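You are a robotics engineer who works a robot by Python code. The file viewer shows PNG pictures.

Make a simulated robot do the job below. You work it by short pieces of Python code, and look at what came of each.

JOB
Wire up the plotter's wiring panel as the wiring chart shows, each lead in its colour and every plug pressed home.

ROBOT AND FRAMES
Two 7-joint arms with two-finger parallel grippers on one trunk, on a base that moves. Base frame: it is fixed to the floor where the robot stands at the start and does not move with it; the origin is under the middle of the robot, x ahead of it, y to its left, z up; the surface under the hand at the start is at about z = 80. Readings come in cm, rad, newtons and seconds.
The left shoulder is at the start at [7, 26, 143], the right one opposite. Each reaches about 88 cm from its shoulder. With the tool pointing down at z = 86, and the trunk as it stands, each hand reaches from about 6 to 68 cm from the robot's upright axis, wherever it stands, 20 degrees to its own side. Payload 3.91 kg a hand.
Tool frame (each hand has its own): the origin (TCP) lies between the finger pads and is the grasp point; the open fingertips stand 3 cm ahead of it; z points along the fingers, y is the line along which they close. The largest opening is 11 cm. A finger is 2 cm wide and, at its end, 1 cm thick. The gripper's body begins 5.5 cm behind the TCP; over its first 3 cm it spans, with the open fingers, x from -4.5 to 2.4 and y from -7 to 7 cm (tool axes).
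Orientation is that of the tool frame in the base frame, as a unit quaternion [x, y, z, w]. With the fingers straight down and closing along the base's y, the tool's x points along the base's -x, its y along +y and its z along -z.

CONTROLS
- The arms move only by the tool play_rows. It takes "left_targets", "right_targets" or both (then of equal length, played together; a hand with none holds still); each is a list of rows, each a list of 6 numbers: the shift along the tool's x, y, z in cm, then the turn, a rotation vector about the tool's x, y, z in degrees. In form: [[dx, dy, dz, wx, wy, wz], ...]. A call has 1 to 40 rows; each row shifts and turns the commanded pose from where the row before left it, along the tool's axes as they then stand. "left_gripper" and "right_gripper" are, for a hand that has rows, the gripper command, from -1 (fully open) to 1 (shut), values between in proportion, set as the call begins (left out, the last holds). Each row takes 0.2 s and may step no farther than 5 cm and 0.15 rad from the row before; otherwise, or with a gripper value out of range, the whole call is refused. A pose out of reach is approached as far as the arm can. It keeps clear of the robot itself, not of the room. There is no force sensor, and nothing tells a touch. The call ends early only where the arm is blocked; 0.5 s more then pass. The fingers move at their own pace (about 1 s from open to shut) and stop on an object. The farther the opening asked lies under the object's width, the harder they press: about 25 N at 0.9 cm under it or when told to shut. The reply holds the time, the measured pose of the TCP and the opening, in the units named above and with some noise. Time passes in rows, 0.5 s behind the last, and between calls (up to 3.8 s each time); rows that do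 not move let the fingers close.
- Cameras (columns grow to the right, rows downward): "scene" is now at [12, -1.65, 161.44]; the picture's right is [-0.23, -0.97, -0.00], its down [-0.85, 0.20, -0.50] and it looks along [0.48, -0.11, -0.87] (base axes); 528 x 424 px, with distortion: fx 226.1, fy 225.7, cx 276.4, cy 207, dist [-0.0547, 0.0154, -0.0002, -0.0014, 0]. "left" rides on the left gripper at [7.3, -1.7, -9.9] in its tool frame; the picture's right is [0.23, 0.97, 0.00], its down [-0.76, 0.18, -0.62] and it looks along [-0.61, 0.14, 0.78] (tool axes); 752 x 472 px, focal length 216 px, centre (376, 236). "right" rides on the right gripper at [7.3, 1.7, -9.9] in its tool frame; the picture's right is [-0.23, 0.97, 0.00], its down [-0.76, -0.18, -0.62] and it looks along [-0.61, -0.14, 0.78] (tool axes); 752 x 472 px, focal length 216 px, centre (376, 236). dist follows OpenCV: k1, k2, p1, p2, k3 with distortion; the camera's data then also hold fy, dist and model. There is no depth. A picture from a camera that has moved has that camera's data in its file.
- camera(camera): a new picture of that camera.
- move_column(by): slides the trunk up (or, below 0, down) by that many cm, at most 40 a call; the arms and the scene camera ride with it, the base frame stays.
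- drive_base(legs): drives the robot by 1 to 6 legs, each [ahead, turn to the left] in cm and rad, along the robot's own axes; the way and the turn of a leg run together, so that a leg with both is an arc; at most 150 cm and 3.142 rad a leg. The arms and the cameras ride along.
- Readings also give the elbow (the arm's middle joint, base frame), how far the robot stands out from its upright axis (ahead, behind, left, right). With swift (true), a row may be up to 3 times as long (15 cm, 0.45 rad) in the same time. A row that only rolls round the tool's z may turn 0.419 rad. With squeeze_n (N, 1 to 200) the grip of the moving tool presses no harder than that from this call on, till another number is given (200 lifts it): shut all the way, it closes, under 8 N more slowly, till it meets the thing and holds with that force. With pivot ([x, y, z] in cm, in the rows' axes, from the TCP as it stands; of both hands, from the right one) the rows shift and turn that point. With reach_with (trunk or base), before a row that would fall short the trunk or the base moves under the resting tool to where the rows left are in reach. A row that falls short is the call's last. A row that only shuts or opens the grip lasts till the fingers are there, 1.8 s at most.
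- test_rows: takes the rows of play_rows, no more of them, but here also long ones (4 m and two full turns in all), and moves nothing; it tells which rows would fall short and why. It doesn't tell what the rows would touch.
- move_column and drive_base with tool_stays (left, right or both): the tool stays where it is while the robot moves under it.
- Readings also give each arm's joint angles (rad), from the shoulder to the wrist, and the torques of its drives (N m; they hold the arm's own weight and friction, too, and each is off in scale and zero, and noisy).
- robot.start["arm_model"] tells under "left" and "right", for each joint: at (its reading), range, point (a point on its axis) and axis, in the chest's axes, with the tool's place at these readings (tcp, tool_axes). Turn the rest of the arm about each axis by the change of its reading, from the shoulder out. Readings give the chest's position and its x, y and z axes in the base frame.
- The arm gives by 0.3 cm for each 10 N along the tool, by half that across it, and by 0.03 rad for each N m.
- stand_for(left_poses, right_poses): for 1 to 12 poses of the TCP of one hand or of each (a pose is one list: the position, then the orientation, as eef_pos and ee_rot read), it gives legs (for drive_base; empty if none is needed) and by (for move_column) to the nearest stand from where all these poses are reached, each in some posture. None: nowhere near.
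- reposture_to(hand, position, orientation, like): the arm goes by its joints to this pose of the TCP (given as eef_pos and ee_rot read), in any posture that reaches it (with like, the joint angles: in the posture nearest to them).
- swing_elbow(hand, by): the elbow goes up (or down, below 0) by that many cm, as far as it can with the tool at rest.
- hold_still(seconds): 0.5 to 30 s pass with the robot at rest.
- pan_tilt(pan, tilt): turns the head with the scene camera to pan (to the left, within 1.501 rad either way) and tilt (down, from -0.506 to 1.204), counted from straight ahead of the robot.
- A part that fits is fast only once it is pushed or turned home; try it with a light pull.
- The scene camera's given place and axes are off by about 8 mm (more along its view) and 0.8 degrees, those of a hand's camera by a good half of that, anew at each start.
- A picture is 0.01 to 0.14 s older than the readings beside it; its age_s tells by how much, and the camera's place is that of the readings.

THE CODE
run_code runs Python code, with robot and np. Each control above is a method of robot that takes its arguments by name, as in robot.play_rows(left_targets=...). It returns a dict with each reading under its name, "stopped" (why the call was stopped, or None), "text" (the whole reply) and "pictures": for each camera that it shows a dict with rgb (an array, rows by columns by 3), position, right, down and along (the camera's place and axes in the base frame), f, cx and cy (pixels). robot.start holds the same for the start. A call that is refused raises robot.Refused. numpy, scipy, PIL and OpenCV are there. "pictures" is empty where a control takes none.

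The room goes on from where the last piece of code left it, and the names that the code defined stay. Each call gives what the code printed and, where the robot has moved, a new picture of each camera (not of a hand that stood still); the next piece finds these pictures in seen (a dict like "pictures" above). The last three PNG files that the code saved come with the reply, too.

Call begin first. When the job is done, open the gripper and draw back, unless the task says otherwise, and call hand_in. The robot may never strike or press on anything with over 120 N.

Request:
begin()

```text
The code runs in /workdir/runs/start0.
time: 0.0
left_eef_pos: [60.07, 15.86, 104.67]
left_ee_rot: [0.0, 1.0, 0.0, 0.0]
left_finger_gap: 11.0
left_joint angles: [0.623, -0.194, 0.093, 1.34, -0.515, -2.011, 0.511]
left_joint torques: [20.04, -4.76, -0.83, 8.43, 0.01, 0.11, 0.17]
left_elbow: [31.43, 18.8, 114.71]
right_eef_pos: [51.85, -34.68, 107.83]
right_ee_rot: [0.0, 1.0, 0.0, 0.0]
right_finger_gap: 11.0
right_joint angles: [1.384, 0.792, -1.567, 1.648, -1.452, -0.14, 2.416]
right_joint torques: [20.39, 3.12, 5.51, -0.16, -0.22, 0.06, -0.07]
right_elbow: [35.52, -51.1, 137.47]
trunk travel left (down, up): [-94.0, 0.0]
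robot x, y, heading: [-0.05, -0.08, -0.004]
stands out: [65.2, 28.4, 32.7, 57.8]
chest position: [0.05, -0.03, 143.04]
chest axes: [[1.0, 0.0, -0.0002], [0.0, 1.0, 0.0001], [0.0002, -0.0001, 1.0]]
head pan, tilt: [-0.229, 1.052]
at 0 s; pictures: scene, right, left
```

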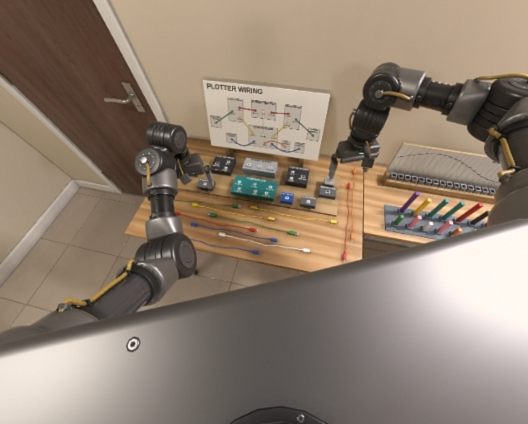

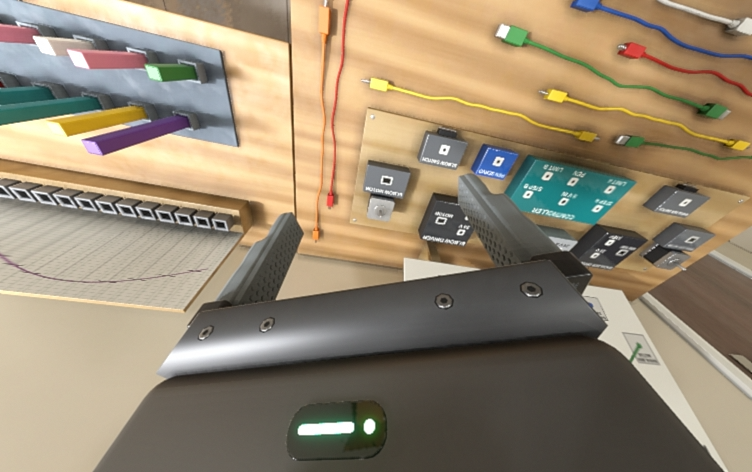

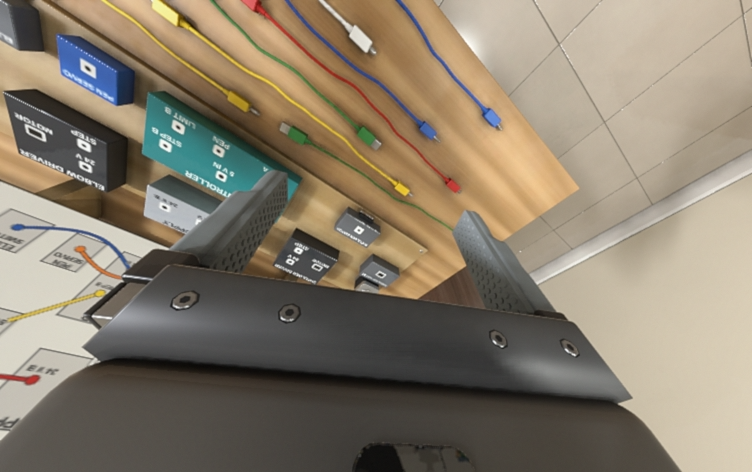

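```python
from PIL import Image
import cv2, json
print(robot.start.keys())
for k,v in robot.start.items():
    if k not in ('pictures','text'): print(k, v)
for k,p in robot.start['pictures'].items():
    print(k, {a:(b if a!='rgb' else b.shape) for a,b in p.items()})
def crop(p, box, s, name):
    rgb = p['rgb'] if isinstance(p,dict) else p
    im = Image.fromarray(np.asarray(rgb).astype(np.uint8)).crop(box)
    im = im.resize((int(im.width*s), int(im.height*s)), Image.LANCZOS)
    im.save(name)
crop(robot.start['pictures']['scene'], (120,60,400,290), 4.5, 'a.png')
```

```text
dict_keys(['stopped', 'text', 'time', 'left_eef_pos', 'left_ee_rot', 'left_finger_gap', 'left_joint angles', 'left_joint torques', 'left_elbow', 'right_eef_pos', 'right_ee_rot', 'right_finger_gap', 'right_joint angles', 'right_joint torques', 'right_elbow', 'trunk travel left (down, up)', 'robot x, y, heading', 'stands out', 'chest position', 'chest axes', 'head pan, tilt', 'pictures', 'arm_model'])
stopped None
time 0.0
left_eef_pos [60.07, 15.86, 104.67]
left_ee_rot [0.0, 1.0, 0.0, 0.0]
left_finger_gap 11.0
left_joint angles [0.623, -0.194, 0.093, 1.34, -0.515, -2.011, 0.511]
left_joint torques [20.04, -4.76, -0.83, 8.43, 0.01, 0.11, 0.17]
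left_elbow [31.43, 18.8, 114.71]
right_eef_pos [51.85, -34.68, 107.83]
right_ee_rot [0.0, 1.0, 0.0, 0.0]
right_finger_gap 11.0
right_joint angles [1.384, 0.792, -1.567, 1.648, -1.452, -0.14, 2.416]
right_joint torques [20.39, 3.12, 5.51, -0.16, -0.22, 0.06, -0.07]
right_elbow [35.52, -51.1, 137.47]
trunk travel left (down, up) [-94.0, 0.0]
robot x, y, heading [-0.05, -0.08, -0.004]
stands out [65.2, 28.4, 32.7, 57.8]
chest position [0.05, -0.03, 143.04]
chest axes [[1.0, 0.0, -0.0002], [0.0, 1.0, 0.0001], [0.0002, -0.0001, 1.0]]
head pan, tilt [-0.229, 1.052]
arm_model {'left': {'at': [0.62326, -0.19408, 0.09198, 1.34059, -0.51522, -2.0101, 0.51225], 'range': [[-1.15192, 2.96706], [-0.40143, 2.56563], [-2.56563, 2.56563], [0.03491, 2.51327], [-1.46608, 1.46608], [-2.00713, 2.00713], [-3.00197, 3.00197]], 'point': [[6.97, 18.8, 0.01], [6.97, 26.04, 0.0], [13.48, 23.84, -9.04], [31.19, 19.01, -28.38], [53.87, 19.38, -22.59], [59.99, 15.94, -19.29], [59.99, 15.94, -24.79]], 'axis': [[0.0, -1.0, 0.0001], [0.8118, 0.0001, 0.5839], [-0.5729, 0.193, 0.7965], [-0.0376, -0.977, 0.2098], [-0.371, 0.2085, 0.9049], [-0.4899, -0.8718, 0.0], [-0.0003, 0.0002, 1.0]], 'slides': [False, False, False, False, False, False, False], 'tcp': [60.0, 15.94, -38.29], 'tool_axes': [[-1.0, -0.0002, -0.0003], [-0.0002, 1.0, -0.0002], [0.0003, -0.0002, -1.0]]}, 'right': {'at': [1.38474, 0.79308, -1.56713, 1.64707, -1.45142, -0.13945, 2.41623], 'range': [[-1.15192, 2.96706], [-0.40143, 2.56563], [-2.56563, 2.56563], [0.03491, 2.51327], [-1.46608, 1.46608], [-2.00713, 2.00713], [-3.00197, 3.00197]], 'point': [[6.97, -18.76, 0.01], [6.97, -25.99, 0.01], [14.8, -34.08, -1.46], [35.24, -50.78, -5.29], [52.54, -35.32, -8.46], [51.73, -34.61, -16.14], [51.73, -34.61, -21.64]], 'axis': [[0.0, -1.0, 0.0001],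 [-0.1848, -0.0001, -0.9828], [0.6896, -0.7125, -0.1296], [0.1823, -0.0024, 0.9832], [0.741, -0.657, -0.139], [0.6634, 0.7483, -0.0001], [0.0, -0.0001, -1.0]], 'slides': [False, False, False, False, False, False, False], 'tcp': [51.73, -34.61, -35.14], 'tool_axes': [[-1.0, 0.0, 0.0], [0.0, 1.0, -0.0001], [0.0, -0.0001, -1.0]]}}
scene {'position': array([ 12.  ,  -1.65, 161.44]), 'right': array([-2.272e-01, -9.739e-01, -1.000e-04]), 'down': array([-0.846 ,  0.1974, -0.4952]), 'along': array([ 0.4823, -0.1124, -0.8688]), 'f': 226.1, 'cx': 276.4, 'cy': 207.0, 'fy': 225.7, 'dist': array([-0.0547,  0.0154, -0.0002, -0.0014,  0.    ]), 'model': 'radial', 'age_s': 0.022, 'rgb': (424, 528, 3)}
right {'position': array([ 44.18, -32.95, 117.65]), 'right': array([2.273e-01, 9.738e-01, 4.000e-04]), 'down': array([ 0.7617, -0.1781,  0.623 ]), 'along': array([ 0.6068, -0.1413, -0.7822]), 'f': 216.0, 'cx': 376.0, 'cy': 236.0, 'age_s': 0.048, 'rgb': (472, 752, 3)}
left {'position': array([ 52.77,  14.25, 114.54]), 'right': array([-2.279e-01,  9.737e-01,  3.000e-04]), 'down': array([0.7612, 0.178 , 0.6236]), 'along': array([ 0.6071,  0.1424, -0.7818]), 'f': 216.0, 'cx': 376.0, 'cy': 236.0, 'age_s': 0.035, 'rgb': (472, 752, 3)}
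at 0 s; pictures: a.png
```

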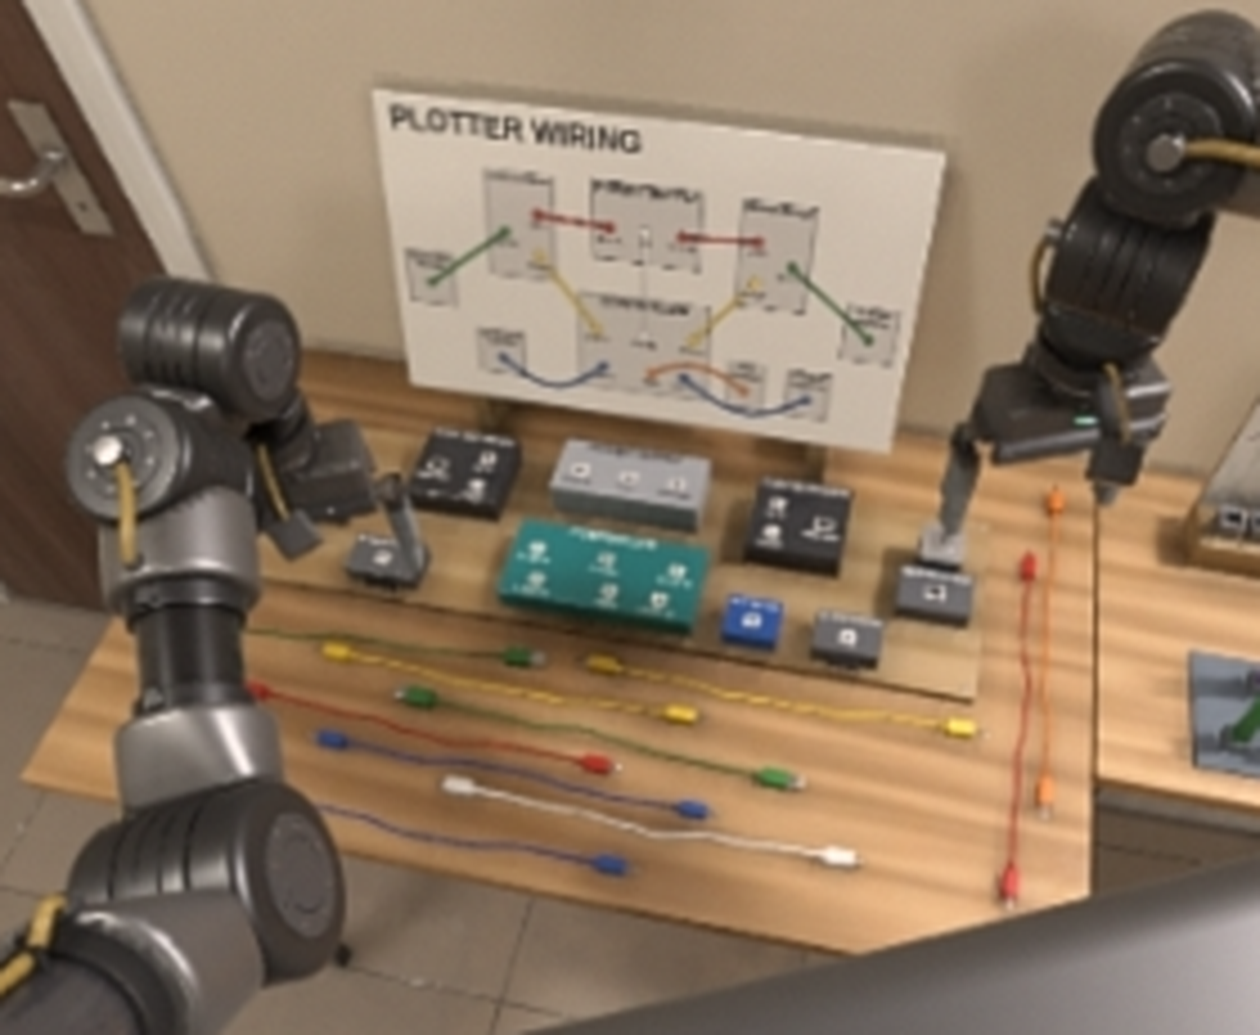

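```python
import time, pickle
from scipy.spatial.transform import Rotation as Rot, Slerp
from PIL import ImageDraw
np.set_printoptions(precision=3, suppress=True, linewidth=160)
S = {'last': robot.start}
r = robot.camera(camera='right')
print(r.keys()); print(r['text'])
print({a:(b if a!='rgb' else b.shape) for a,b in r['pictures']['right'].items()})
crop(robot.start['pictures']['right'], (300,0,752,300), 3, 'a.png')
crop(robot.start['pictures']['left'], (0,0,560,320), 2.5, 'b.png')
```

```text
dict_keys(['stopped', 'text', 'taken', 'pictures'])
taken
{'position': array([ 44.18, -32.95, 117.65]), 'right': array([0.227, 0.974, 0.   ]), 'down': array([ 0.762, -0.178,  0.623]), 'along': array([ 0.607, -0.141, -0.782]), 'f': 216.0, 'cx': 376.0, 'cy': 236.0, 'age_s': 0.048, 'rgb': (472, 752, 3)}
at 0 s; pictures: a.png, b.png
```

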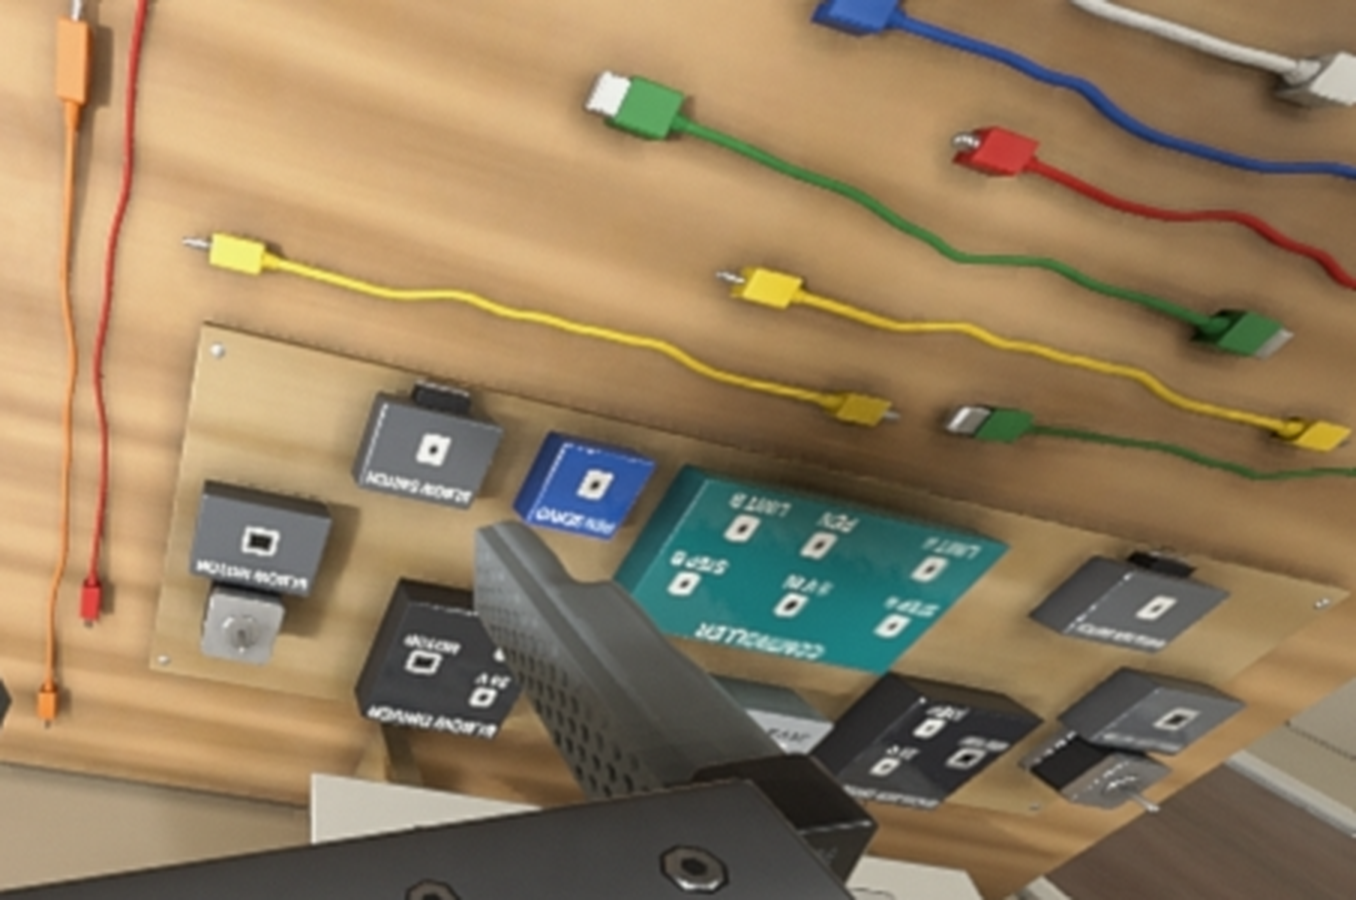

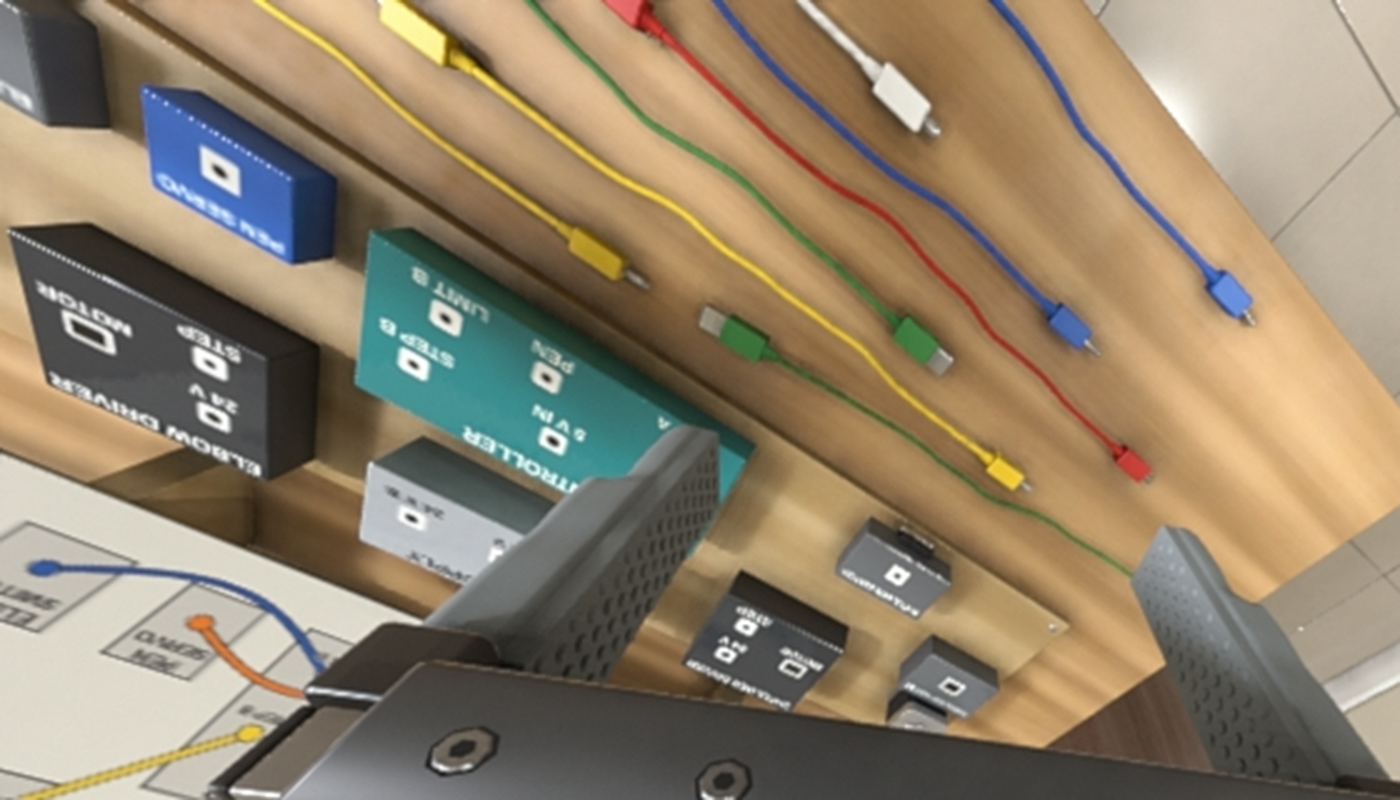

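```python
lib = r'''
import numpy as np, cv2, time, datetime, pickle
from PIL import Image, ImageDraw
from scipy.spatial.transform import Rotation as Rot, Slerp
from scipy.optimize import least_squares
def unit(v):
    v=np.asarray(v,float); return v/np.linalg.norm(v)
def ray(p,uv):
    u,v=uv
    if 'dist' in p:
        K=np.array([[p['f'],0,p['cx']],[0,p['fy'],p['cy']],[0,0,1]])
        x,y=cv2.undistortPoints(np.array([[[u,v]]],float),K,np.asarray(p['dist']))[0,0]
    else:
        x=(u-p['cx'])/p['f']; y=(v-p['cy'])/p['f']
    return np.asarray(p['position'],float), unit(x*p['right']+y*p['down']+p['along'])
def onz(p,uv,z):
    o,d=ray(p,uv); return o+d*(z-o[2])/d[2]
def proj(p,X):
    X=np.asarray(X,float); d=X-p['position']
    c=np.stack([d@p['right'],d@p['down'],d@p['along']],-1)
    x=c[...,0]/c[...,2]; y=c[...,1]/c[...,2]
    if 'dist' in p:
        k1,k2,p1,p2,k3=p['dist']; r2=x*x+y*y; k=1+k1*r2+k2*r2*r2+k3*r2**3
        x,y=x*k+2*p1*x*y+p2*(r2+2*x*x), y*k+p1*(r2+2*y*y)+2*p2*x*y
        return np.stack([x*p['f']+p['cx'],y*p['fy']+p['cy']],-1)
    return np.stack([x*p['f']+p['cx'],y*p['f']+p['cy']],-1)
def tri(obs):
    A=np.zeros((3,3)); b=np.zeros(3)
    for p,uv in obs:
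        o,d=ray(p,uv); M=np.eye(3)-np.outer(d,d); A+=M; b+=M@o
    X=np.linalg.solve(A,b)
    return X,[float(np.linalg.norm(proj(p,X)-np.asarray(uv))) for p,uv in obs]
'''
open('lib0.py','w').write(lib); exec(lib)
P=robot.start['pictures']
sc=lambda u,v:(120+u/4.5,60+v/4.5)
rr=lambda u,v:(300+u/3,v/3)
ll=lambda u,v:(u/2.5,v/2.5)
print('pen servo',tri([(P['scene'],sc(751,621)),(P['right'],rr(595,484)),(P['left'],ll(220,170))]))
print('limitB',tri([(P['scene'],sc(659,600)),(P['right'],rr(743,528)),(P['left'],ll(445,317))]))
print('elb drv motor',tri([(P['scene'],sc(822,526)),(P['right'],rr(423,662)),(P['left'],ll(89,332))]))
print('sh sw',tri([(P['scene'],sc(383,557)),(P['right'],rr(1157,608)),(P['left'],ll(897,575))]))
print('yellow plug',tri([(P['scene'],sc(603,663)),(P['right'],rr(860,408)),(P['left'],ll(597,252))]))
print('chart pen',tri([(P['scene'],sc(745,390)),(P['left'],ll(201,622))]))
print('chart elbsw',tri([(P['scene'],sc(808,400)),(P['left'],ll(43,568))]))
print('chart corner BR',tri([(P['scene'],sc(890,452)),(P['right'],rr(312,775))]))
for n,uv in dict(tableFL=(20,778),tableFR=(1090,950),seam=(1097,460),white1=(458,785),white2=(840,857),blue1=(612,865),red_r1=(1010,885),red_r2=(1028,567),or1=(1045,793),or2=(1055,500)).items():
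    print(n,onz(P['scene'],sc(*uv),80))
```

```text
pen servo (array([ 59.886, -17.021,  83.374]), [2.9433171753505336, 3.1939042531652273, 6.886675251910022])
limitB (array([64.058, -9.126, 83.605]), [3.307393915873459, 3.8016476519488815, 6.647987752205967])
elb drv motor (array([ 68.605, -26.336,  84.213]), [3.5506148457778015, 3.057182908528437, 7.541979009357592])
sh sw (array([74.873, 15.904, 83.759]), [3.9379726242477173, 3.396543701855161, 6.385357278694221])
yellow plug (array([60.121, -2.753, 80.561]), [2.8142826968610555, 4.317573086545004, 5.427891398179447])
chart pen (array([ 80.449, -21.133,  91.458]), [3.3048553671070406, 10.072014748676974])
chart elbsw (array([ 77.957, -26.71 ,  91.417]), [3.382819652186819, 11.139596592516272])
chart corner BR (array([ 71.866, -33.941,  88.486]), [2.4433118893840198, 5.581688071818779])
tableFL [59.355 49.197 80.   ]
tableFR [ 24.186 -36.311  80.   ]
seam [ 71.598 -58.039  80.   ]
white1 [50.049 11.291 80.   ]
white2 [ 36.348 -18.974  80.   ]
blue1 [40.    -0.366 80.   ]
red_r1 [ 30.767 -31.967  80.   ]
red_r2 [ 60.382 -45.564  80.   ]
or1 [ 37.739 -37.945  80.   ]
or2 [ 67.586 -51.514  80.   ]
at 0 s; pictures: none, as the robot has not moved
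```

```python
lib1 = r'''
LOG=[]   # all pictures with tool poses
def pose_of(r,h):
    return np.array(r[h+'_eef_pos'],float), Rot.from_quat(r[h+'_ee_rot']).as_matrix()
def upd(r):
    if 'left_eef_pos' in r: S['last']=r
    return r
def cur(h): return pose_of(S['last'],h)
def rows_between(p0,R0,p1,R1,step=2.5,rstep=0.11,n=None,center=None):
    """straight line of the point `center` (tool coords)"""
    c=np.zeros(3) if center is None else np.asarray(center,float)
    rv=Rot.from_matrix(R0.T@R1).as_rotvec(); ang=np.linalg.norm(rv)
    q0=p0+R0@c; q1=p1+R1@c
    if n is None:
        n=int(max(1,np.ceil((np.linalg.norm(q1-q0)+ang*np.linalg.norm(c))/step),np.ceil(ang/rstep)))
    rows=[]; pp,RR=p0,R0
    for i in range(1,n+1):
        t=i/n; R=R0@Rot.from_rotvec(rv*t).as_matrix(); p=q0+(q1-q0)*t-R@c
        rows.append(list(RR.T@(p-pp))+list(np.degrees(Rot.from_matrix(RR.T@R).as_rotvec())))
        pp,RR=p,R
    return [[float(x) for x in r] for r in rows]
def brief(r,hs=('left','right')):
    for h in hs:
        print(h,'pos',r[h+'_eef_pos'],'rot',r[h+'_ee_rot'],'gap',r[h+'_finger_gap'],'q',r[h+'_joint angles'],'elbow',r[h+'_elbow'])
    if r['stopped']: print('STOPPED',r['stopped'])
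'''
open('lib1.py','w').write(lib1); exec(lib1)
L=[]
for i in range(6):
    r=upd(robot.hold_still(seconds=0.5)); L.append(r)
    print(r['left_eef_pos'],r['left_ee_rot'],r['right_eef_pos'],r['right_ee_rot'],r['right_joint angles'],r['right_joint torques'],r['robot x, y, heading'])
print(r['text'])
for i in range(3):
    p=robot.camera(camera='right')['pictures']['right']; print(repr(p['position'].tolist()),p['right'].tolist(),p['along'].tolist())
```

```text
[60.06, 15.86, 104.66] [0.0, 1.0, 0.0, 0.0] [51.85, -34.68, 107.83] [0.0, 1.0, 0.0, 0.0] [1.384, 0.792, -1.567, 1.648, -1.452, -0.14, 2.416] [19.62, 2.31, 5.33, -0.67, -0.25, 0.18, -0.07] [-0.05, -0.08, -0.004]
[60.06, 15.86, 104.66] [0.0, 1.0, 0.0, 0.0] [51.85, -34.68, 107.83] [0.0, 1.0, 0.0, 0.0] [1.384, 0.792, -1.567, 1.648, -1.452, -0.14, 2.416] [20.25, 3.19, 5.17, -1.11, -0.23, 0.03, -0.14] [-0.05, -0.08, -0.004]
[60.07, 15.86, 104.67] [0.0, 1.0, 0.0, 0.0] [51.85, -34.68, 107.83] [0.0, 1.0, 0.0, 0.0] [1.384, 0.792, -1.567, 1.648, -1.452, -0.14, 2.416] [20.32, 2.62, 5.19, -0.8, -0.22, 0.09, 0.03] [-0.05, -0.08, -0.004]
[60.07, 15.86, 104.67] [0.0, 1.0, 0.0, 0.0] [51.85, -34.68, 107.83] [0.0, 1.0, 0.0, 0.0] [1.384, 0.792, -1.567, 1.648, -1.452, -0.14, 2.416] [20.38, 3.67, 5.36, -0.59, -0.17, 0.11, -0.06] [-0.05, -0.08, -0.004]
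[60.07, 15.86, 104.67] [0.0, 1.0, 0.0, 0.0] [51.85, -34.68, 107.83] [0.0, 1.0, 0.0, 0.0] [1.384, 0.792, -1.567, 1.648, -1.452, -0.14, 2.416] [20.39, 3.09, 4.66, -0.74, -0.19, -0.07, -0.1] [-0.05, -0.08, -0.004]
[60.07, 15.86, 104.67] [0.0, 1.0, 0.0, 0.0] [51.85, -34.68, 107.83] [0.0, 1.0, 0.0, 0.0] [1.384, 0.792, -1.567, 1.648, -1.452, -0.14, 2.416] [20.1, 3.32, 5.32, -0.71, -0.21, 0.01, 0.03] [-0.05, -0.08, -0.004]
time: 3.1
left_eef_pos: [60.07, 15.86, 104.67]
left_ee_rot: [0.0, 1.0, 0.0, 0.0]
left_finger_gap: 11.0
left_joint angles: [0.623, -0.194, 0.093, 1.34, -0.515, -2.011, 0.511]
left_joint torques: [20.39, -4.91, -0.63, 7.78, 0.07, 0.16, 0.12]
left_elbow: [31.43, 18.8, 114.71]
right_eef_pos: [51.85, -34.68, 107.83]
right_ee_rot: [0.0, 1.0, 0.0, 0.0]
right_finger_gap: 11.0
right_joint angles: [1.384, 0.792, -1.567, 1.648, -1.452, -0.14, 2.416]
right_joint torques: [20.1, 3.32, 5.32, -0.71, -0.21, 0.01, 0.03]
right_elbow: [35.52, -51.1, 137.47]
trunk travel left (down, up): [-94.0, 0.0]
robot x, y, heading: [-0.05, -0.08, -0.004]
stands out: [65.2, 28.4, 32.7, 57.8]
chest position: [0.05, -0.03, 143.04]
chest axes: [[1.0, 0.0, -0.0002], [0.0, 1.0, 0.0001], [0.0002, -0.0001, 1.0]]
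head pan, tilt: [-0.229, 1.052]
[44.18, -32.95, 117.65] [0.2273, 0.9738, 0.0004] [0.6068, -0.1413, -0.7822]
[44.18, -32.95, 117.65] [0.2273, 0.9738, 0.0004] [0.6068, -0.1413, -0.7822]
[44.18, -32.95, 117.65] [0.2273, 0.9738, 0.0004] [0.6068, -0.1413, -0.7822]
at 3 s; pictures: scene
```

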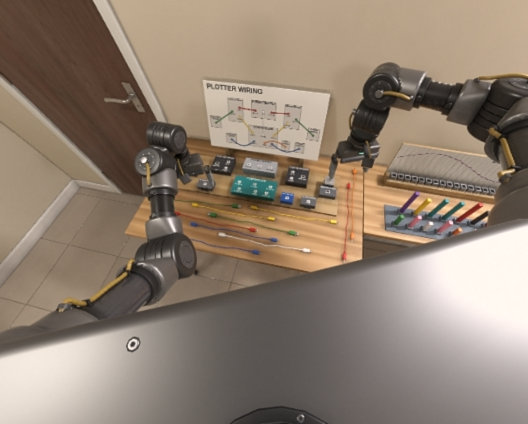

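```python
lib2 = r'''
AM=robot.start['arm_model']
def rodr(a,t):
    K=np.array([[0,-a[2],a[1]],[a[2],0,-a[0]],[-a[1],a[0],0]])
    return np.eye(3)+np.sin(t)*K+(1-np.cos(t))*K@K
_M={h:dict(at=np.array(AM[h]['at']),pt=np.array(AM[h]['point']),ax=np.array([unit(a) for a in AM[h]['axis']]),rng=np.array(AM[h]['range']),tcp=np.array(AM[h]['tcp']),R=np.array(AM[h]['tool_axes']).T) for h in ('left','right')}
def fk(h,q,full=False):
    m=_M[h]; R=np.eye(3); t=np.zeros(3); pts=[];axs=[]
    for i in range(7):
        pts.append(R@m['pt'][i]+t); axs.append(R@m['ax'][i])
        Ri=rodr(m['ax'][i],q[i]-m['at'][i]); ti=m['pt'][i]-Ri@m['pt'][i]
        t=R@ti+t; R=R@Ri
    p=R@m['tcp']+t; Rt=R@m['R']
    return (p,Rt,np.array(pts),np.array(axs)) if full else (p,Rt)
def chest(r=None):
    r=r or S['last']; return np.array(r['chest position']), np.array(r['chest axes']).T
def ik(h,p,R,q0,ch=None,iters=80,center=0.15):
    cp,cR=ch if ch is not None else chest()
    pt=cR.T@(np.asarray(p)-cp); Rt=cR.T@R
    m=_M[h]; lo,hi=m['rng'].T; q=np.clip(np.array(q0,float),lo,hi); mid=(lo+hi)/2; half=(hi-lo)/2
    for it in range(iters):
        pp,RR,pts,axs=fk(h,q,True)
        e=np.r_[(pt-pp)/30,Rot.from_matrix(Rt@RR.T).as_rotvec()]
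        J=np.vstack([np.cross(axs,pp-pts).T/30,axs.T])
        Ji=J.T@np.linalg.inv(J@J.T+1e-3*np.eye(6))
        g=-center*((q-mid)/half)**5*(1 if it<iters-12 else 0)
        dq=Ji@e+(np.eye(7)-Ji@J)@g*3
        n=np.abs(dq).max()
        if n>0.3: dq*=0.3/n
        q=np.clip(q+dq,lo,hi)
    pp,RR,pts,axs=fk(h,q,True)
    err=np.linalg.norm(pt-pp)+30*np.linalg.norm(Rot.from_matrix(Rt@RR.T).as_rotvec())
    marg=np.minimum(q-lo,hi-q).min()
    return q,err,marg,cp+cR@pts[3]
def iks(h,p,R,ch=None,n=12,seed=0):
    rs=np.random.RandomState(seed); lo,hi=_M[h]['rng'].T; out=[]
    for i in range(n):
        q,err,marg,el=ik(h,p,R,lo+(hi-lo)*rs.uniform(.15,.85,7),ch,iters=60)
        if err<0.3 and not any(np.abs(q-o[0]).max()<0.35 for o in out): out.append((q,marg,el))
    return sorted(out,key=lambda o:-o[1])
def Rz(d): return Rot.from_euler('z',d,degrees=True).as_matrix()
def Rtool(yaw,tilt):
    """tool x has horizontal heading `yaw` (deg, base frame) ; tilt>0: fingers lean toward +x heading (camera on top), tilt<0: camera underneath"""
    hx=np.array([np.cos(np.radians(yaw)),np.sin(np.radians(yaw)),0]); up=np.array([0,0,1.]); t=np.radians(tilt)
    z=np.sin(t)*hx-np.cos(t)*up; x=np.cos(t)*hx+np.sin(t)*up
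    return np.stack([x,np.cross(z,x),z],1)
'''
open('lib2.py','w').write(lib2); exec(lib2)
r=S['last']
for h in ('left','right'):
    p,R=fk(h,r[h+'_joint angles']); cp,cR=chest(); print(cp+cR@p, cur(h)[0]); print(cR@R)
print(Rtool(180,0))
t=time.time()
TA=-22.4
for h in ('left','right'):
  for name,p,R in [('ins ctrl',(66,-4,88),Rtool(180+TA,-40)),('pick L-pointing',(50,11,82),Rtool(90+TA,50)),('pick R-pointing',(37,-19,82),Rtool(-90+TA,50)),('look',(58,-2,100),Rtool(TA,38))]:
    print(h,name)
    for q,m,el in iks(h,p,R): print('   ',q,round(m,2),el)
print(time.time()-t)
```

```text
[ 60.012  15.944 104.704] [ 60.07  15.86 104.67]
[[-1.     0.    -0.002]
 [ 0.     1.    -0.   ]
 [ 0.002 -0.    -1.   ]]
[ 51.742 -34.578 107.858] [ 51.85 -34.68 107.83]
[[-1.    -0.002 -0.001]
 [-0.002  1.    -0.   ]
 [ 0.001 -0.    -1.   ]]
[[-1.  0. -0.]
 [ 0.  1.  0.]
 [ 0.  0. -1.]]
left ins ctrl
    [ 0.83  -0.121 -1.348  0.592 -0.215 -0.492  1.185] 0.28 [ 34.94   18.446 118.448]
    [ 0.721 -0.151 -0.998  0.607 -0.121 -0.554  0.771] 0.25 [ 32.736  17.752 116.357]
left pick L-pointing
    [ 0.6   -0.183 -1.421  0.567  0.098 -1.55  -0.875] 0.22 [ 28.111  16.095 113.069]
left pick R-pointing
    [ 0.794 -0.326 -2.185  0.48  -0.243  0.592 -2.388] 0.08 [ 30.749  11.477 117.211]
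left look
    [ 0.841  0.175 -1.233  1.472 -0.696 -1.035 -1.536] 0.58 [ 35.874  29.714 118.642]
    [ 0.258 -0.381 -0.378  1.485  0.59  -1.124  2.514] 0.02 [ 18.658  10.868 110.229]
right ins ctrl
    [ 0.776 -0.177 -1.239  0.537  0.049 -0.976  1.507] 0.22 [ 33.481 -16.456 117.547]
right pick L-pointing
    [ 0.747 -0.02  -1.801  0.795 -0.058  0.02  -2.181] 0.38 [ 32.161 -22.235 114.843]
    [ 0.319 -0.349  0.086  0.701 -0.542 -0.585  2.326] 0.05 [ 21.119 -13.326 110.154]
right pick R-pointing
    [ 0.764 -0.401  1.69   0.221  1.317  0.953 -2.358] 0.0 [ 31.679 -14.064 116.764]
    [ 0.354  0.006 -0.825  0.96  -0.271 -2.007 -0.204] 0.0 [ 22.101 -23.981 108.258]
right look
    [ 0.73   0.018 -1.053  1.354 -0.667 -1.602 -1.119] 0.41 [ 33.435 -24.023 115.842]
    [ 0.709  0.042 -1.122  1.396 -0.291 -1.609 -1.426] 0.4 [ 32.737 -24.828 115.135]
    [ 0.704  0.045 -1.223  1.403  0.169 -1.61  -1.785] 0.4 [ 32.374 -24.818 114.806]
6.186579704284668
at 3 s; pictures: none, as the robot has not moved
```

```python
r=upd(robot.move_column(by=-10,tool_stays='both')); print(r['text'])
```

```text
time: 3.5
left_eef_pos: [60.07, 15.86, 104.67]
left_ee_rot: [0.0, 1.0, 0.0, 0.0]
left_finger_gap: 11.0
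left_joint angles: [0.623, -0.194, 0.093, 1.34, -0.515, -2.011, 0.511]
left_joint torques: [20.31, -4.79, -0.7, 7.91, -0.08, 0.06, 0.16]
left_elbow: [31.43, 18.8, 114.71]
left hand out of reach, approached as far as the arm can: row 1
right_eef_pos: [51.85, -34.68, 107.83]
right_ee_rot: [0.0, 1.0, 0.0, 0.0]
right_finger_gap: 11.0
right_joint angles: [1.384, 0.792, -1.567, 1.648, -1.452, -0.14, 2.416]
right_joint torques: [20.73, 2.53, 5.07, 0.06, -0.1, 0.05, -0.15]
right_elbow: [35.52, -51.1, 137.47]
trunk travel left (down, up): [-93.9, 0.1]
robot x, y, heading: [-0.05, -0.08, -0.004]
stands out: [65.2, 28.4, 32.7, 57.8]
chest position: [0.05, -0.03, 143.04]
chest axes: [[1.0, 0.0, -0.0002], [0.0, 1.0, 0.0001], [0.0002, -0.0001, 1.0]]
head pan, tilt: [-0.229, 1.052]
at 4 s; pictures: scene
```

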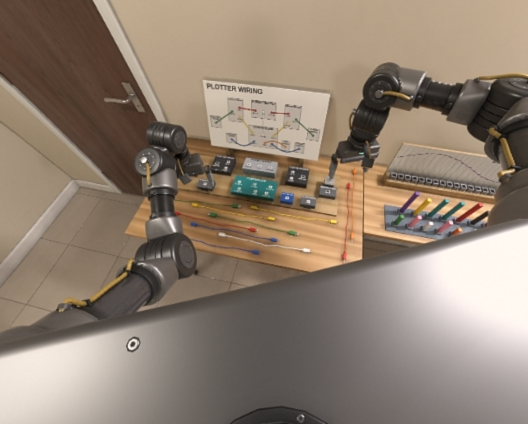

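```python
lib3 = r'''
def flags(r):
    return [l for l in r['text'].split('\n') if any(w in l.lower() for w in ('reach','block','short','stopp','bump','back off','backed','touch'))]
def play(h,rows,grip=None,**kw):
    r=None
    for i in range(0,len(rows),40):
        a={h+'_targets':rows[i:i+40]}
        if grip is not None: a[h+'_gripper']=float(grip)
        r=upd(robot.play_rows(**a,**kw))
        f=flags(r)
        if r['stopped'] or f:
            print('!!',r['stopped'],f); r['bad']=True; break
    return r
def test(h,rows):
    return robot.test_rows(**{h+'_targets':rows[:40]})['text']
def go(h,p=None,R=None,grip=None,step=2.5,rstep=0.11,center=None,n=None,**kw):
    p0,R0=cur(h); p=p0 if p is None else np.asarray(p,float); R=R0 if R is None else R
    r=play(h,rows_between(p0,R0,p,R,step,rstep,n,center),grip,**kw)
    p1,R1=cur(h); e=np.linalg.norm(p1-p); a=np.degrees(np.linalg.norm(Rot.from_matrix(R1.T@R).as_rotvec()))
    if e>0.25 or a>1: print('  (off by %.2f cm %.2f deg)'%(e,a),p1-p)
    return r
def snap(h,tag=''):
    p=dict(robot.camera(camera=h)['pictures'][h]); r=S['last']
    if h!='scene':
        p['tp'],p['tR']=pose_of(r,h); p['gap']=r[h+'_finger_gap']; p['q']=np.array(r[h+'_joint angles'])
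    p['cam']=h; p['tag']=tag; p['i']=len(LOG); p['t']=r['time']; LOG.append(p); return p
'''
open('lib3.py','w').write(lib3); exec(lib3)
snap('left');snap('right')
p0,R0=cur('left')
rows=rows_between(p0,R0,p0+[-4,0,0],Rtool(180-22,-35))
print(test('left',rows))
r=go('left',p0+[-4,0,0],Rtool(180-22,-35)); brief(r)
print(r['pictures'].keys())
r=upd(robot.move_column(by=-10,tool_stays='both')); print(r['text'])
```

```text
left hand would fall short: row 4, 5, 6, 7 (row 4: the arm would meet the robot's body; short by 0.6 cm and 0.105 rad; another posture of the arm reaches the last pose; with reach_with the robot looks for a place from which the rows are in reach)
!! None ["left hand out of reach, approached as far as the arm can: row 4 (row 4: the arm would meet the robot's body; short by 0.6 cm and 0.105 rad)"]
  (off by 2.47 cm 25.88 deg) [2.47 0.06 0.  ]
left pos [58.54, 15.92, 104.67] rot [0.068, 0.991, -0.022, 0.112] gap 11.0 q [0.476, -0.213, 0.122, 1.593, -0.613, -1.885, 0.389] elbow [26.47, 18.3, 111.58]
right pos [51.89, -34.69, 107.79] rot [0.0, 1.0, 0.0, -0.001] gap 11.0 q [1.384, 0.792, -1.567, 1.646, -1.45, -0.14, 2.416] elbow [35.52, -51.1, 137.47]
dict_keys([])
time: 5.1
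left_eef_pos: [58.53, 15.92, 104.68]
left_ee_rot: [0.068, 0.991, -0.022, 0.112]
left_finger_gap: 11.0
left_joint angles: [0.476, -0.213, 0.122, 1.592, -0.613, -1.885, 0.389]
left_joint torques: [17.69, -5.15, -0.87, 7.8, 0.1, 0.32, 0.08]
left_elbow: [26.78, 18.07, 111.43]
left hand out of reach, approached as far as the arm can: row 1
right_eef_pos: [51.87, -34.69, 107.81]
right_ee_rot: [0.0, 1.0, 0.0, 0.0]
right_finger_gap: 11.0
right_joint angles: [1.384, 0.792, -1.567, 1.646, -1.45, -0.14, 2.416]
right_joint torques: [20.52, 3.5, 5.36, -0.91, -0.29, 0.03, -0.13]
right_elbow: [35.52, -51.1, 137.47]
trunk travel left (down, up): [-93.8, 0.2]
robot x, y, heading: [-0.05, -0.08, -0.004]
stands out: [61.8, 28.4, 32.8, 57.8]
chest position: [0.05, -0.03, 143.04]
chest axes: [[1.0, 0.0, -0.0002], [0.0, 1.0, 0.0002], [0.0002, -0.0002, 1.0]]
head pan, tilt: [-0.229, 1.052]
at 5 s; pictures: scene, left
```

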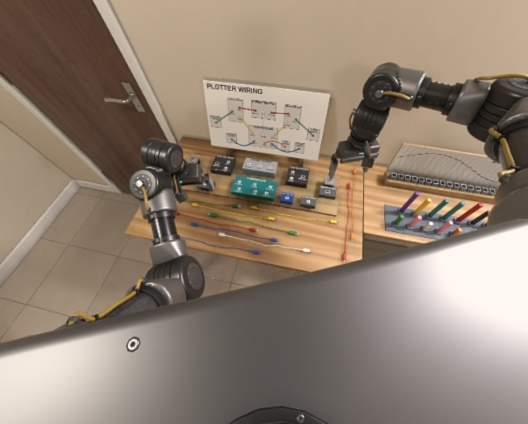

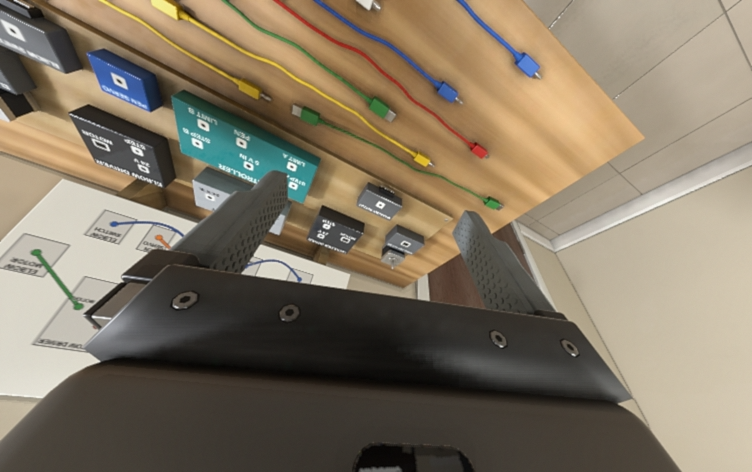

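```python
lib4 = r'''
class Stop(Exception): pass
def go(h,p=None,R=None,grip=None,step=2.5,rstep=0.11,center=None,n=None,check=True,**kw):
    p0,R0=cur(h); p=p0 if p is None else np.asarray(p,float); R=R0 if R is None else R
    rows=rows_between(p0,R0,p,R,step,rstep,n,center)
    if check:
        t=test(h,rows)
        if 'fall short' in t and 'no row' not in t.lower(): raise Stop(t)
    r=play(h,rows,grip,**kw)
    p1,R1=cur(h); e=np.linalg.norm(p1-p); a=np.degrees(np.linalg.norm(Rot.from_matrix(R1.T@R).as_rotvec()))
    if e>0.25 or a>1: print('  (off by %.2f cm %.2f deg)'%(e,a),p1-p)
    if r.get('bad'): raise Stop('move ended short')
    return r
'''
open('lib4.py','w').write(lib4); exec(lib4)
print(test('left',[[0,0,-1,0,0,0]]))
r=upd(robot.swing_elbow(hand='left',by=8)); brief(r); print(flags(r))
```

```text
left hand would fall short: row 1 (row 1: the arm would meet the robot's body; short by 1.0 cm and 0.0 rad; another posture of the arm reaches the last pose; with reach_with the robot looks for a place from which the rows are in reach)
left pos [58.52, 15.92, 104.69] rot [0.068, 0.991, -0.022, 0.112] gap 11.0 q [0.478, -0.213, 0.122, 1.592, -0.613, -1.885, 0.389] elbow [26.78, 18.07, 111.43]
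right pos [51.87, -34.69, 107.81] rot [0.0, 1.0, 0.0, 0.0] gap 11.0 q [1.384, 0.792, -1.567, 1.646, -1.45, -0.14, 2.416] elbow [35.52, -51.1, 137.47]
['left hand out of reach, approached as far as the arm can: row 1']
at 6 s; pictures: scene
```

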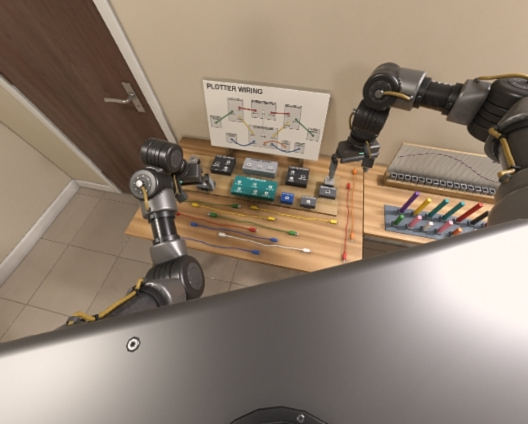

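```python
pt=np.array([56,22,106.]); Rt=Rtool(158,-30)
for q,m,el in iks('left',pt,Rt,n=20): print(q,round(m,2),el)
q,e,m,el=ik('left',pt,Rt,[0.7,0.3,-0.8,1.5,0,-1.5,0.9]); print(q,e,m,el)
def repost(h,p,R,like=None):
    kw={} if like is None else dict(like=[float(x) for x in like])
    r=upd(robot.reposture_to(hand=h,position=[float(x) for x in p],orientation=[float(x) for x in Rot.from_matrix(R).as_quat()],**kw))
    f=flags(r)
    if f or r['stopped']: print('!!',r['stopped'],f)
    return r
r=repost('left',pt,Rt,q); brief(r)
```

```text
[ 1.152  0.74  -1.435  1.862 -1.02  -0.634  2.042] 0.45 [ 34.609  49.253 131.221]
[ 0.296 -0.097 -0.051  1.895  0.581 -1.723 -0.881] 0.28 [ 20.971  22.173 107.946]
[ 1.798 -0.401  2.552  1.883  0.761 -0.552  2.944] 0.0 [ 42.189  12.817 148.558]
[ 0.308 -0.062 -0.114  1.886  0.725 -1.732 -0.954] 3.734043061717032e-14 0.2752163079838059 [ 21.411  23.32  108.017]
left pos [56.07, 21.9, 105.95] rot [0.183, 0.948, -0.048, 0.254] gap 11.0 q [0.304, -0.073, -0.091, 1.895, 0.642, -1.731, -0.894] elbow [21.2, 22.98, 107.74]
right pos [51.85, -34.68, 107.81] rot [0.0, 1.0, 0.0, 0.0] gap 11.0 q [1.388, 0.794, -1.566, 1.648, -1.454, -0.136, 2.417] elbow [35.01, -50.84, 137.81]
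at 8 s; pictures: scene, left
```

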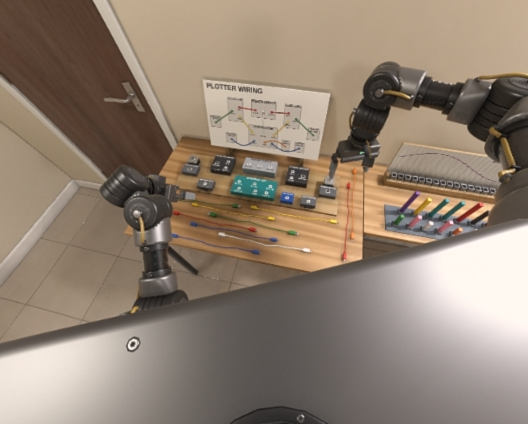

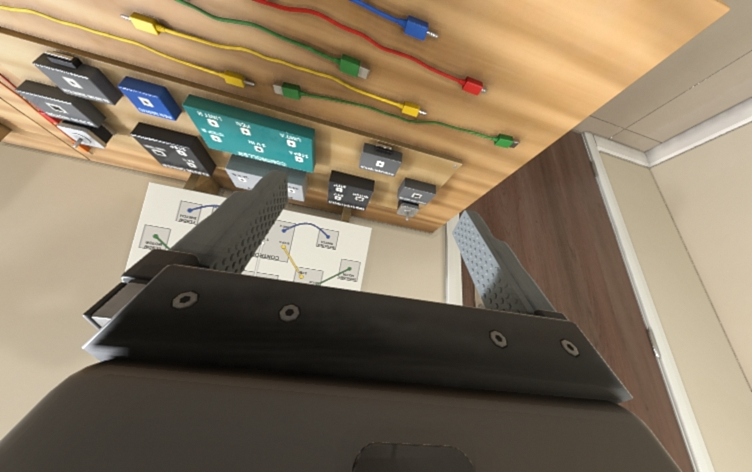

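```python
snap('left')
r=repost('left',pt,Rt,[1.152,0.74,-1.435,1.862,-1.02,-0.634,2.042]); brief(r)
r=upd(robot.move_column(by=-10,tool_stays='both')); print(r['text'])
```

```text
left pos [56.03, 22.02, 105.89] rot [0.186, 0.948, -0.049, 0.255] gap 11.0 q [1.176, 0.742, -1.466, 1.868, -1.009, -0.627, 2.053] elbow [34.92, 49.16, 131.38]
right pos [51.89, -34.67, 107.82] rot [0.0, 1.0, 0.0, 0.0] gap 11.0 q [1.388, 0.794, -1.566, 1.649, -1.456, -0.136, 2.417] elbow [35.01, -50.84, 137.81]
time: 13.5
left_eef_pos: [56.08, 22.07, 106.02]
left_ee_rot: [0.186, 0.947, -0.048, 0.255]
left_finger_gap: 11.0
left_joint angles: [1.395, 0.744, -1.422, 1.998, -1.274, -0.49, 2.316]
left_joint torques: [19.09, 0.0, 8.34, 2.5, 0.87, -0.14, 0.01]
left_elbow: [36.37, 49.26, 128.21]
right_eef_pos: [51.78, -34.65, 108.01]
right_ee_rot: [0.0, 1.0, 0.0, 0.0]
right_finger_gap: 11.0
right_joint angles: [1.733, 0.805, -1.777, 1.766, -1.461, 0.093, 2.527]
right_joint torques: [19.62, -2.73, 5.6, -1.38, -0.09, 0.06, -0.08]
right_elbow: [35.24, -51.16, 136.91]
trunk travel left (down, up): [-83.8, 10.2]
robot x, y, heading: [-0.05, -0.08, -0.004]
stands out: [60.6, 28.4, 56.4, 58.7]
chest position: [0.07, -0.03, 132.87]
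chest axes: [[1.0, 0.0, -0.0001], [0.0, 1.0, 0.0], [0.0001, 0.0, 1.0]]
head pan, tilt: [-0.229, 1.052]
at 13 s; pictures: scene
```

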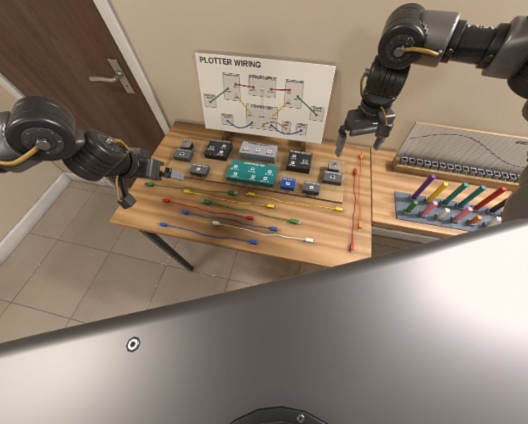

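```python
TA=-22.4
def T(u,v,z): return Rz(TA)@np.array([u,v,z],float)
def Ti(p): return np.asarray(p,float)@Rz(TA)
def RT(yaw,tilt): return Rtool(yaw+TA,tilt)
snap('scene'); snap('left')
print(Ti(cur('left')[0]),Ti(cur('right')[0]))
p0,R0=cur('right')
print(test('right',rows_between(p0,R0,T(62,12,110),RT(180,-55))))
for q,m,el in iks('right',T(62,12,110),RT(180,-55),n=12): print(q,round(m,2),el)
```

```text
[ 43.438  41.775 106.02 ] [ 61.077 -12.304 108.01 ]
right hand would fall short: row 4, 5, 6, 7, 8, 9, 10 (row 4: joint 5, 7 at its end (1 is at the shoulder); short by 0.3 cm and 0.017 rad; another posture of the arm reaches the last pose; with reach_with the robot looks for a place from which the rows are in reach)
[ 0.89   0.281 -1.035  1.858 -0.15  -1.877  1.42 ] 0.13 [ 36.868 -33.964 110.766]
[ 1.908 -0.117 -2.322  1.759 -1.365 -0.555 -2.37 ] 0.1 [ 42.964 -19.363 143.224]
at 13 s; pictures: scene
```

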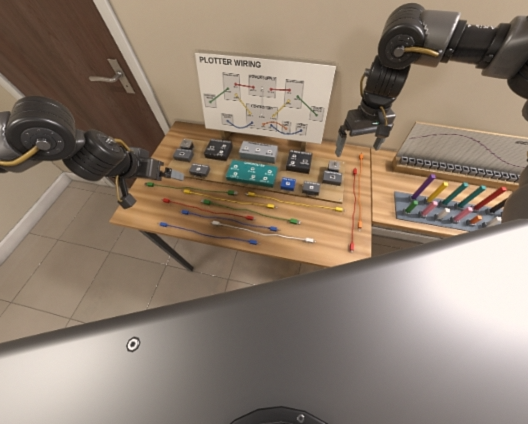

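```python
lib5 = r'''
def rodrB(a,t):
    K=np.array([[0,-a[2],a[1]],[a[2],0,-a[0]],[-a[1],a[0],0]])
    return np.eye(3)+np.sin(t)[:,None,None]*K+(1-np.cos(t))[:,None,None]*(K@K)
def fkB(h,Q):
    m=_M[h]; N=len(Q); R=np.tile(np.eye(3),(N,1,1)); t=np.zeros((N,3)); pts=np.zeros((N,7,3)); axs=np.zeros((N,7,3))
    for i in range(7):
        pts[:,i]=R@m['pt'][i]+t; axs[:,i]=R@m['ax'][i]
        Ri=rodrB(m['ax'][i],Q[:,i]-m['at'][i]); ti=m['pt'][i]-Ri@m['pt'][i]
        t=np.einsum('nij,nj->ni',R,ti)+t; R=R@Ri
    return R@m['tcp']+t,R@m['R'],pts,axs
def margB(h,Q):
    lo,hi=_M[h]['rng'].T.copy(); lo[1]=-0.2; lo[3]=0.2
    return np.minimum(Q-lo,hi-Q).min(1)
def ikB(h,pt,Rt,Q,iters=25,center=0.0):
    """pt,Rt in chest frame (single or per-row)"""
    lo,hi=_M[h]['rng'].T.copy(); l2=lo.copy(); l2[1]=-0.2; l2[3]=0.2; mid=(l2+hi)/2; half=(hi-l2)/2
    for it in range(iters+1):
        pp,RR,pts,axs=fkB(h,Q)
        e=np.concatenate([(pt-pp)/30,Rot.from_matrix(Rt@RR.transpose(0,2,1)).as_rotvec()],1)
        if it==iters: break
        J=np.concatenate([np.cross(axs,pp[:,None]-pts)/30,axs],2).transpose(0,2,1)
        Ji=J.transpose(0,2,1)@np.linalg.inv(J@J.transpose(0,2,1)+(1e-3 if it<iters-3 else 1e-5)*np.eye(6))
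        dq=np.einsum('nij,nj->ni',Ji,e)
        if center and it<iters-3:
            g=center*(np.exp(-(Q-l2)/0.2)-np.exp(-(hi-Q)/0.2))
            dq+=np.clip(np.einsum('nij,nj->ni',np.eye(7)-Ji@J,g),-.1,.1)
        n=np.abs(dq).max(1,keepdims=True); dq*=np.minimum(1,0.4/(n+1e-9))
        Q=np.clip(Q+dq,lo,hi)
    return Q,30*np.linalg.norm(e,axis=1),pts
def inchest(p,R,ch=None):
    cp,cR=ch if ch is not None else chest()
    return cR.T@(np.asarray(p,float)-cp),cR.T@R
def postures(h,p,R,ch=None,N=120,center=0.0,sep=0.2):
    lo,hi=_M[h]['rng'].T; Q=lo+(hi-lo)*np.random.RandomState(1).uniform(.1,.9,(N,7))
    Q,e,pts=ikB(h,*inchest(p,R,ch),Q,30,center); m=margB(h,Q); out=[]
    for i in np.argsort(-m):
        if e[i]<0.2 and all(np.abs(Q[i]-o).max()>sep for o in out): out.append(Q[i])
    return np.array(out).reshape(-1,7)
def interp(keys,step=4,rstep=0.15):
    out=[keys[0]]
    for (p0,R0),(p1,R1) in zip(keys[:-1],keys[1:]):
        rv=Rot.from_matrix(R0.T@R1).as_rotvec(); n=int(max(1,np.ceil(np.linalg.norm(p1-p0)/step),np.ceil(np.linalg.norm(rv)/rstep)))
        out+=[(p0+(p1-p0)*i/n,R0@Rot.from_rotvec(rv*i/n).as_matrix()) for i in range(1,n+1)]
    return out
def follow(h,keys,ch=None,Q=None):
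    """best start postures for following key poses continuously -> list of (min margin, q_start, q_end)"""
    path=interp(keys)
    if Q is None: Q=postures(h,*path[0],ch)
    if len(Q)==0: return []
    Q0=Q.copy(); mm=margB(h,Q)
    for p,R in path[1:]:
        Q,e,pts=ikB(h,*inchest(p,R,ch),Q,7,0.3); mm=np.minimum(mm,np.where(e<0.3,margB(h,Q),-0.3-e/30))
    return [(mm[i],Q0[i],Q[i]) for i in np.argsort(-mm)]
def bestq(h,p,R,ch=None):
    Q=postures(h,p,R,ch,center=0.3)
    return (Q[0],margB(h,Q)[0]) if len(Q) else (None,-1)
def qcur(h): return np.array(S['last'][h+'_joint angles'])
'''
open('lib5.py','w').write(lib5); exec(lib5)
t=time.time()
for h in ('right','left'):
  for name,p,R in [('chart',T(64,14,102),RT(0,110)),('chart2',T(64,30,102),RT(0,110)),('top',T(62,14,95),RT(0,40)),('top2',T(62,30,95),RT(0,40))]:
    Q=postures(h,p,R,center=0.3); print(h,name); print(np.c_[Q,margB(h,Q)][:3])
print(time.time()-t)
```

```text
right chart
[[ 0.496 -0.148 -0.976  0.943  1.362  0.078 -2.849  0.052]
 [ 0.287 -0.339 -0.334  1.174  0.751  0.502  2.983 -0.139]]
right chart2
[]
right top
[[ 0.703  0.187 -0.999  1.54   0.058 -1.613 -1.904  0.387]
 [ 0.711  0.184 -1.062  1.532  0.303 -1.613 -2.088  0.384]
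 [ 0.699  0.18  -0.922  1.535 -0.241 -1.613 -1.681  0.38 ]]
right top2
[[ 0.971 -0.23  -1.08   0.81  -0.253 -1.37  -1.525 -0.03 ]
 [ 1.029 -0.237 -1.118  0.754 -0.5   -1.321 -1.269 -0.037]
 [ 0.934 -0.238 -1.065  0.828 -0.045 -1.384 -1.73  -0.038]]
left chart
[[ 0.646 -0.212 -1.378  0.771  0.98   0.11  -2.431 -0.012]
 [ 0.709 -0.217 -1.578  0.702  1.085 -0.031 -2.278 -0.017]
 [ 0.571 -0.219 -1.157  0.849  0.826  0.241 -2.616 -0.019]]
left chart2
[[ 0.751  0.105 -1.459  0.9    0.963  0.064 -2.195  0.305]
 [ 0.827  0.099 -1.689  0.839  1.083 -0.08  -2.043  0.299]
 [ 0.676  0.097 -1.242  0.958  0.821  0.178 -2.349  0.297]]
left top
[[ 1.049 -0.059 -1.325  1.174 -0.742 -0.931 -1.405  0.141]
 [ 0.95  -0.066 -1.173  1.189 -0.675 -1.021 -1.62   0.134]
 [ 1.167 -0.068 -1.522  1.166 -0.776 -0.816 -1.175  0.132]]
left top2
[[ 1.163  0.246 -1.449  1.26  -0.713 -0.657 -1.38   0.446]
 [ 1.055  0.236 -1.243  1.254 -0.744 -0.745 -1.549  0.436]
 [ 1.303  0.23  -1.72   1.273 -0.646 -0.551 -1.17   0.43 ]]
1.2315421104431152
at 13 s; pictures: none, as the robot has not moved
```

```python
keys=[(T(50,38,108),RT(0,70)),(T(64,30,102),RT(0,105))]
f=follow('left',keys); print(f[0])
r=repost('left',*keys[0],f[0][1]); brief(r)
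snap('left')
```

```text
(np.float64(0.3667863568125786), array([ 1.043,  0.802, -1.516,  2.045,  0.143, -0.865, -1.896]), array([ 0.782,  0.167, -1.502,  1.034,  0.905, -0.074, -2.224]))
left pos [60.81, 16.03, 108.01] rot [0.804, -0.161, 0.562, 0.112] gap 11.0 q [1.042, 0.801, -1.508, 2.042, 0.127, -0.86, -1.89] elbow [31.8, 51.07, 118.63]
right pos [51.73, -34.56, 107.78] rot [0.0, 1.0, 0.0, 0.0] gap 11.0 q [1.731, 0.805, -1.777, 1.768, -1.461, 0.093, 2.527] elbow [35.32, -51.25, 136.96]
at 18 s; pictures: scene, left
```

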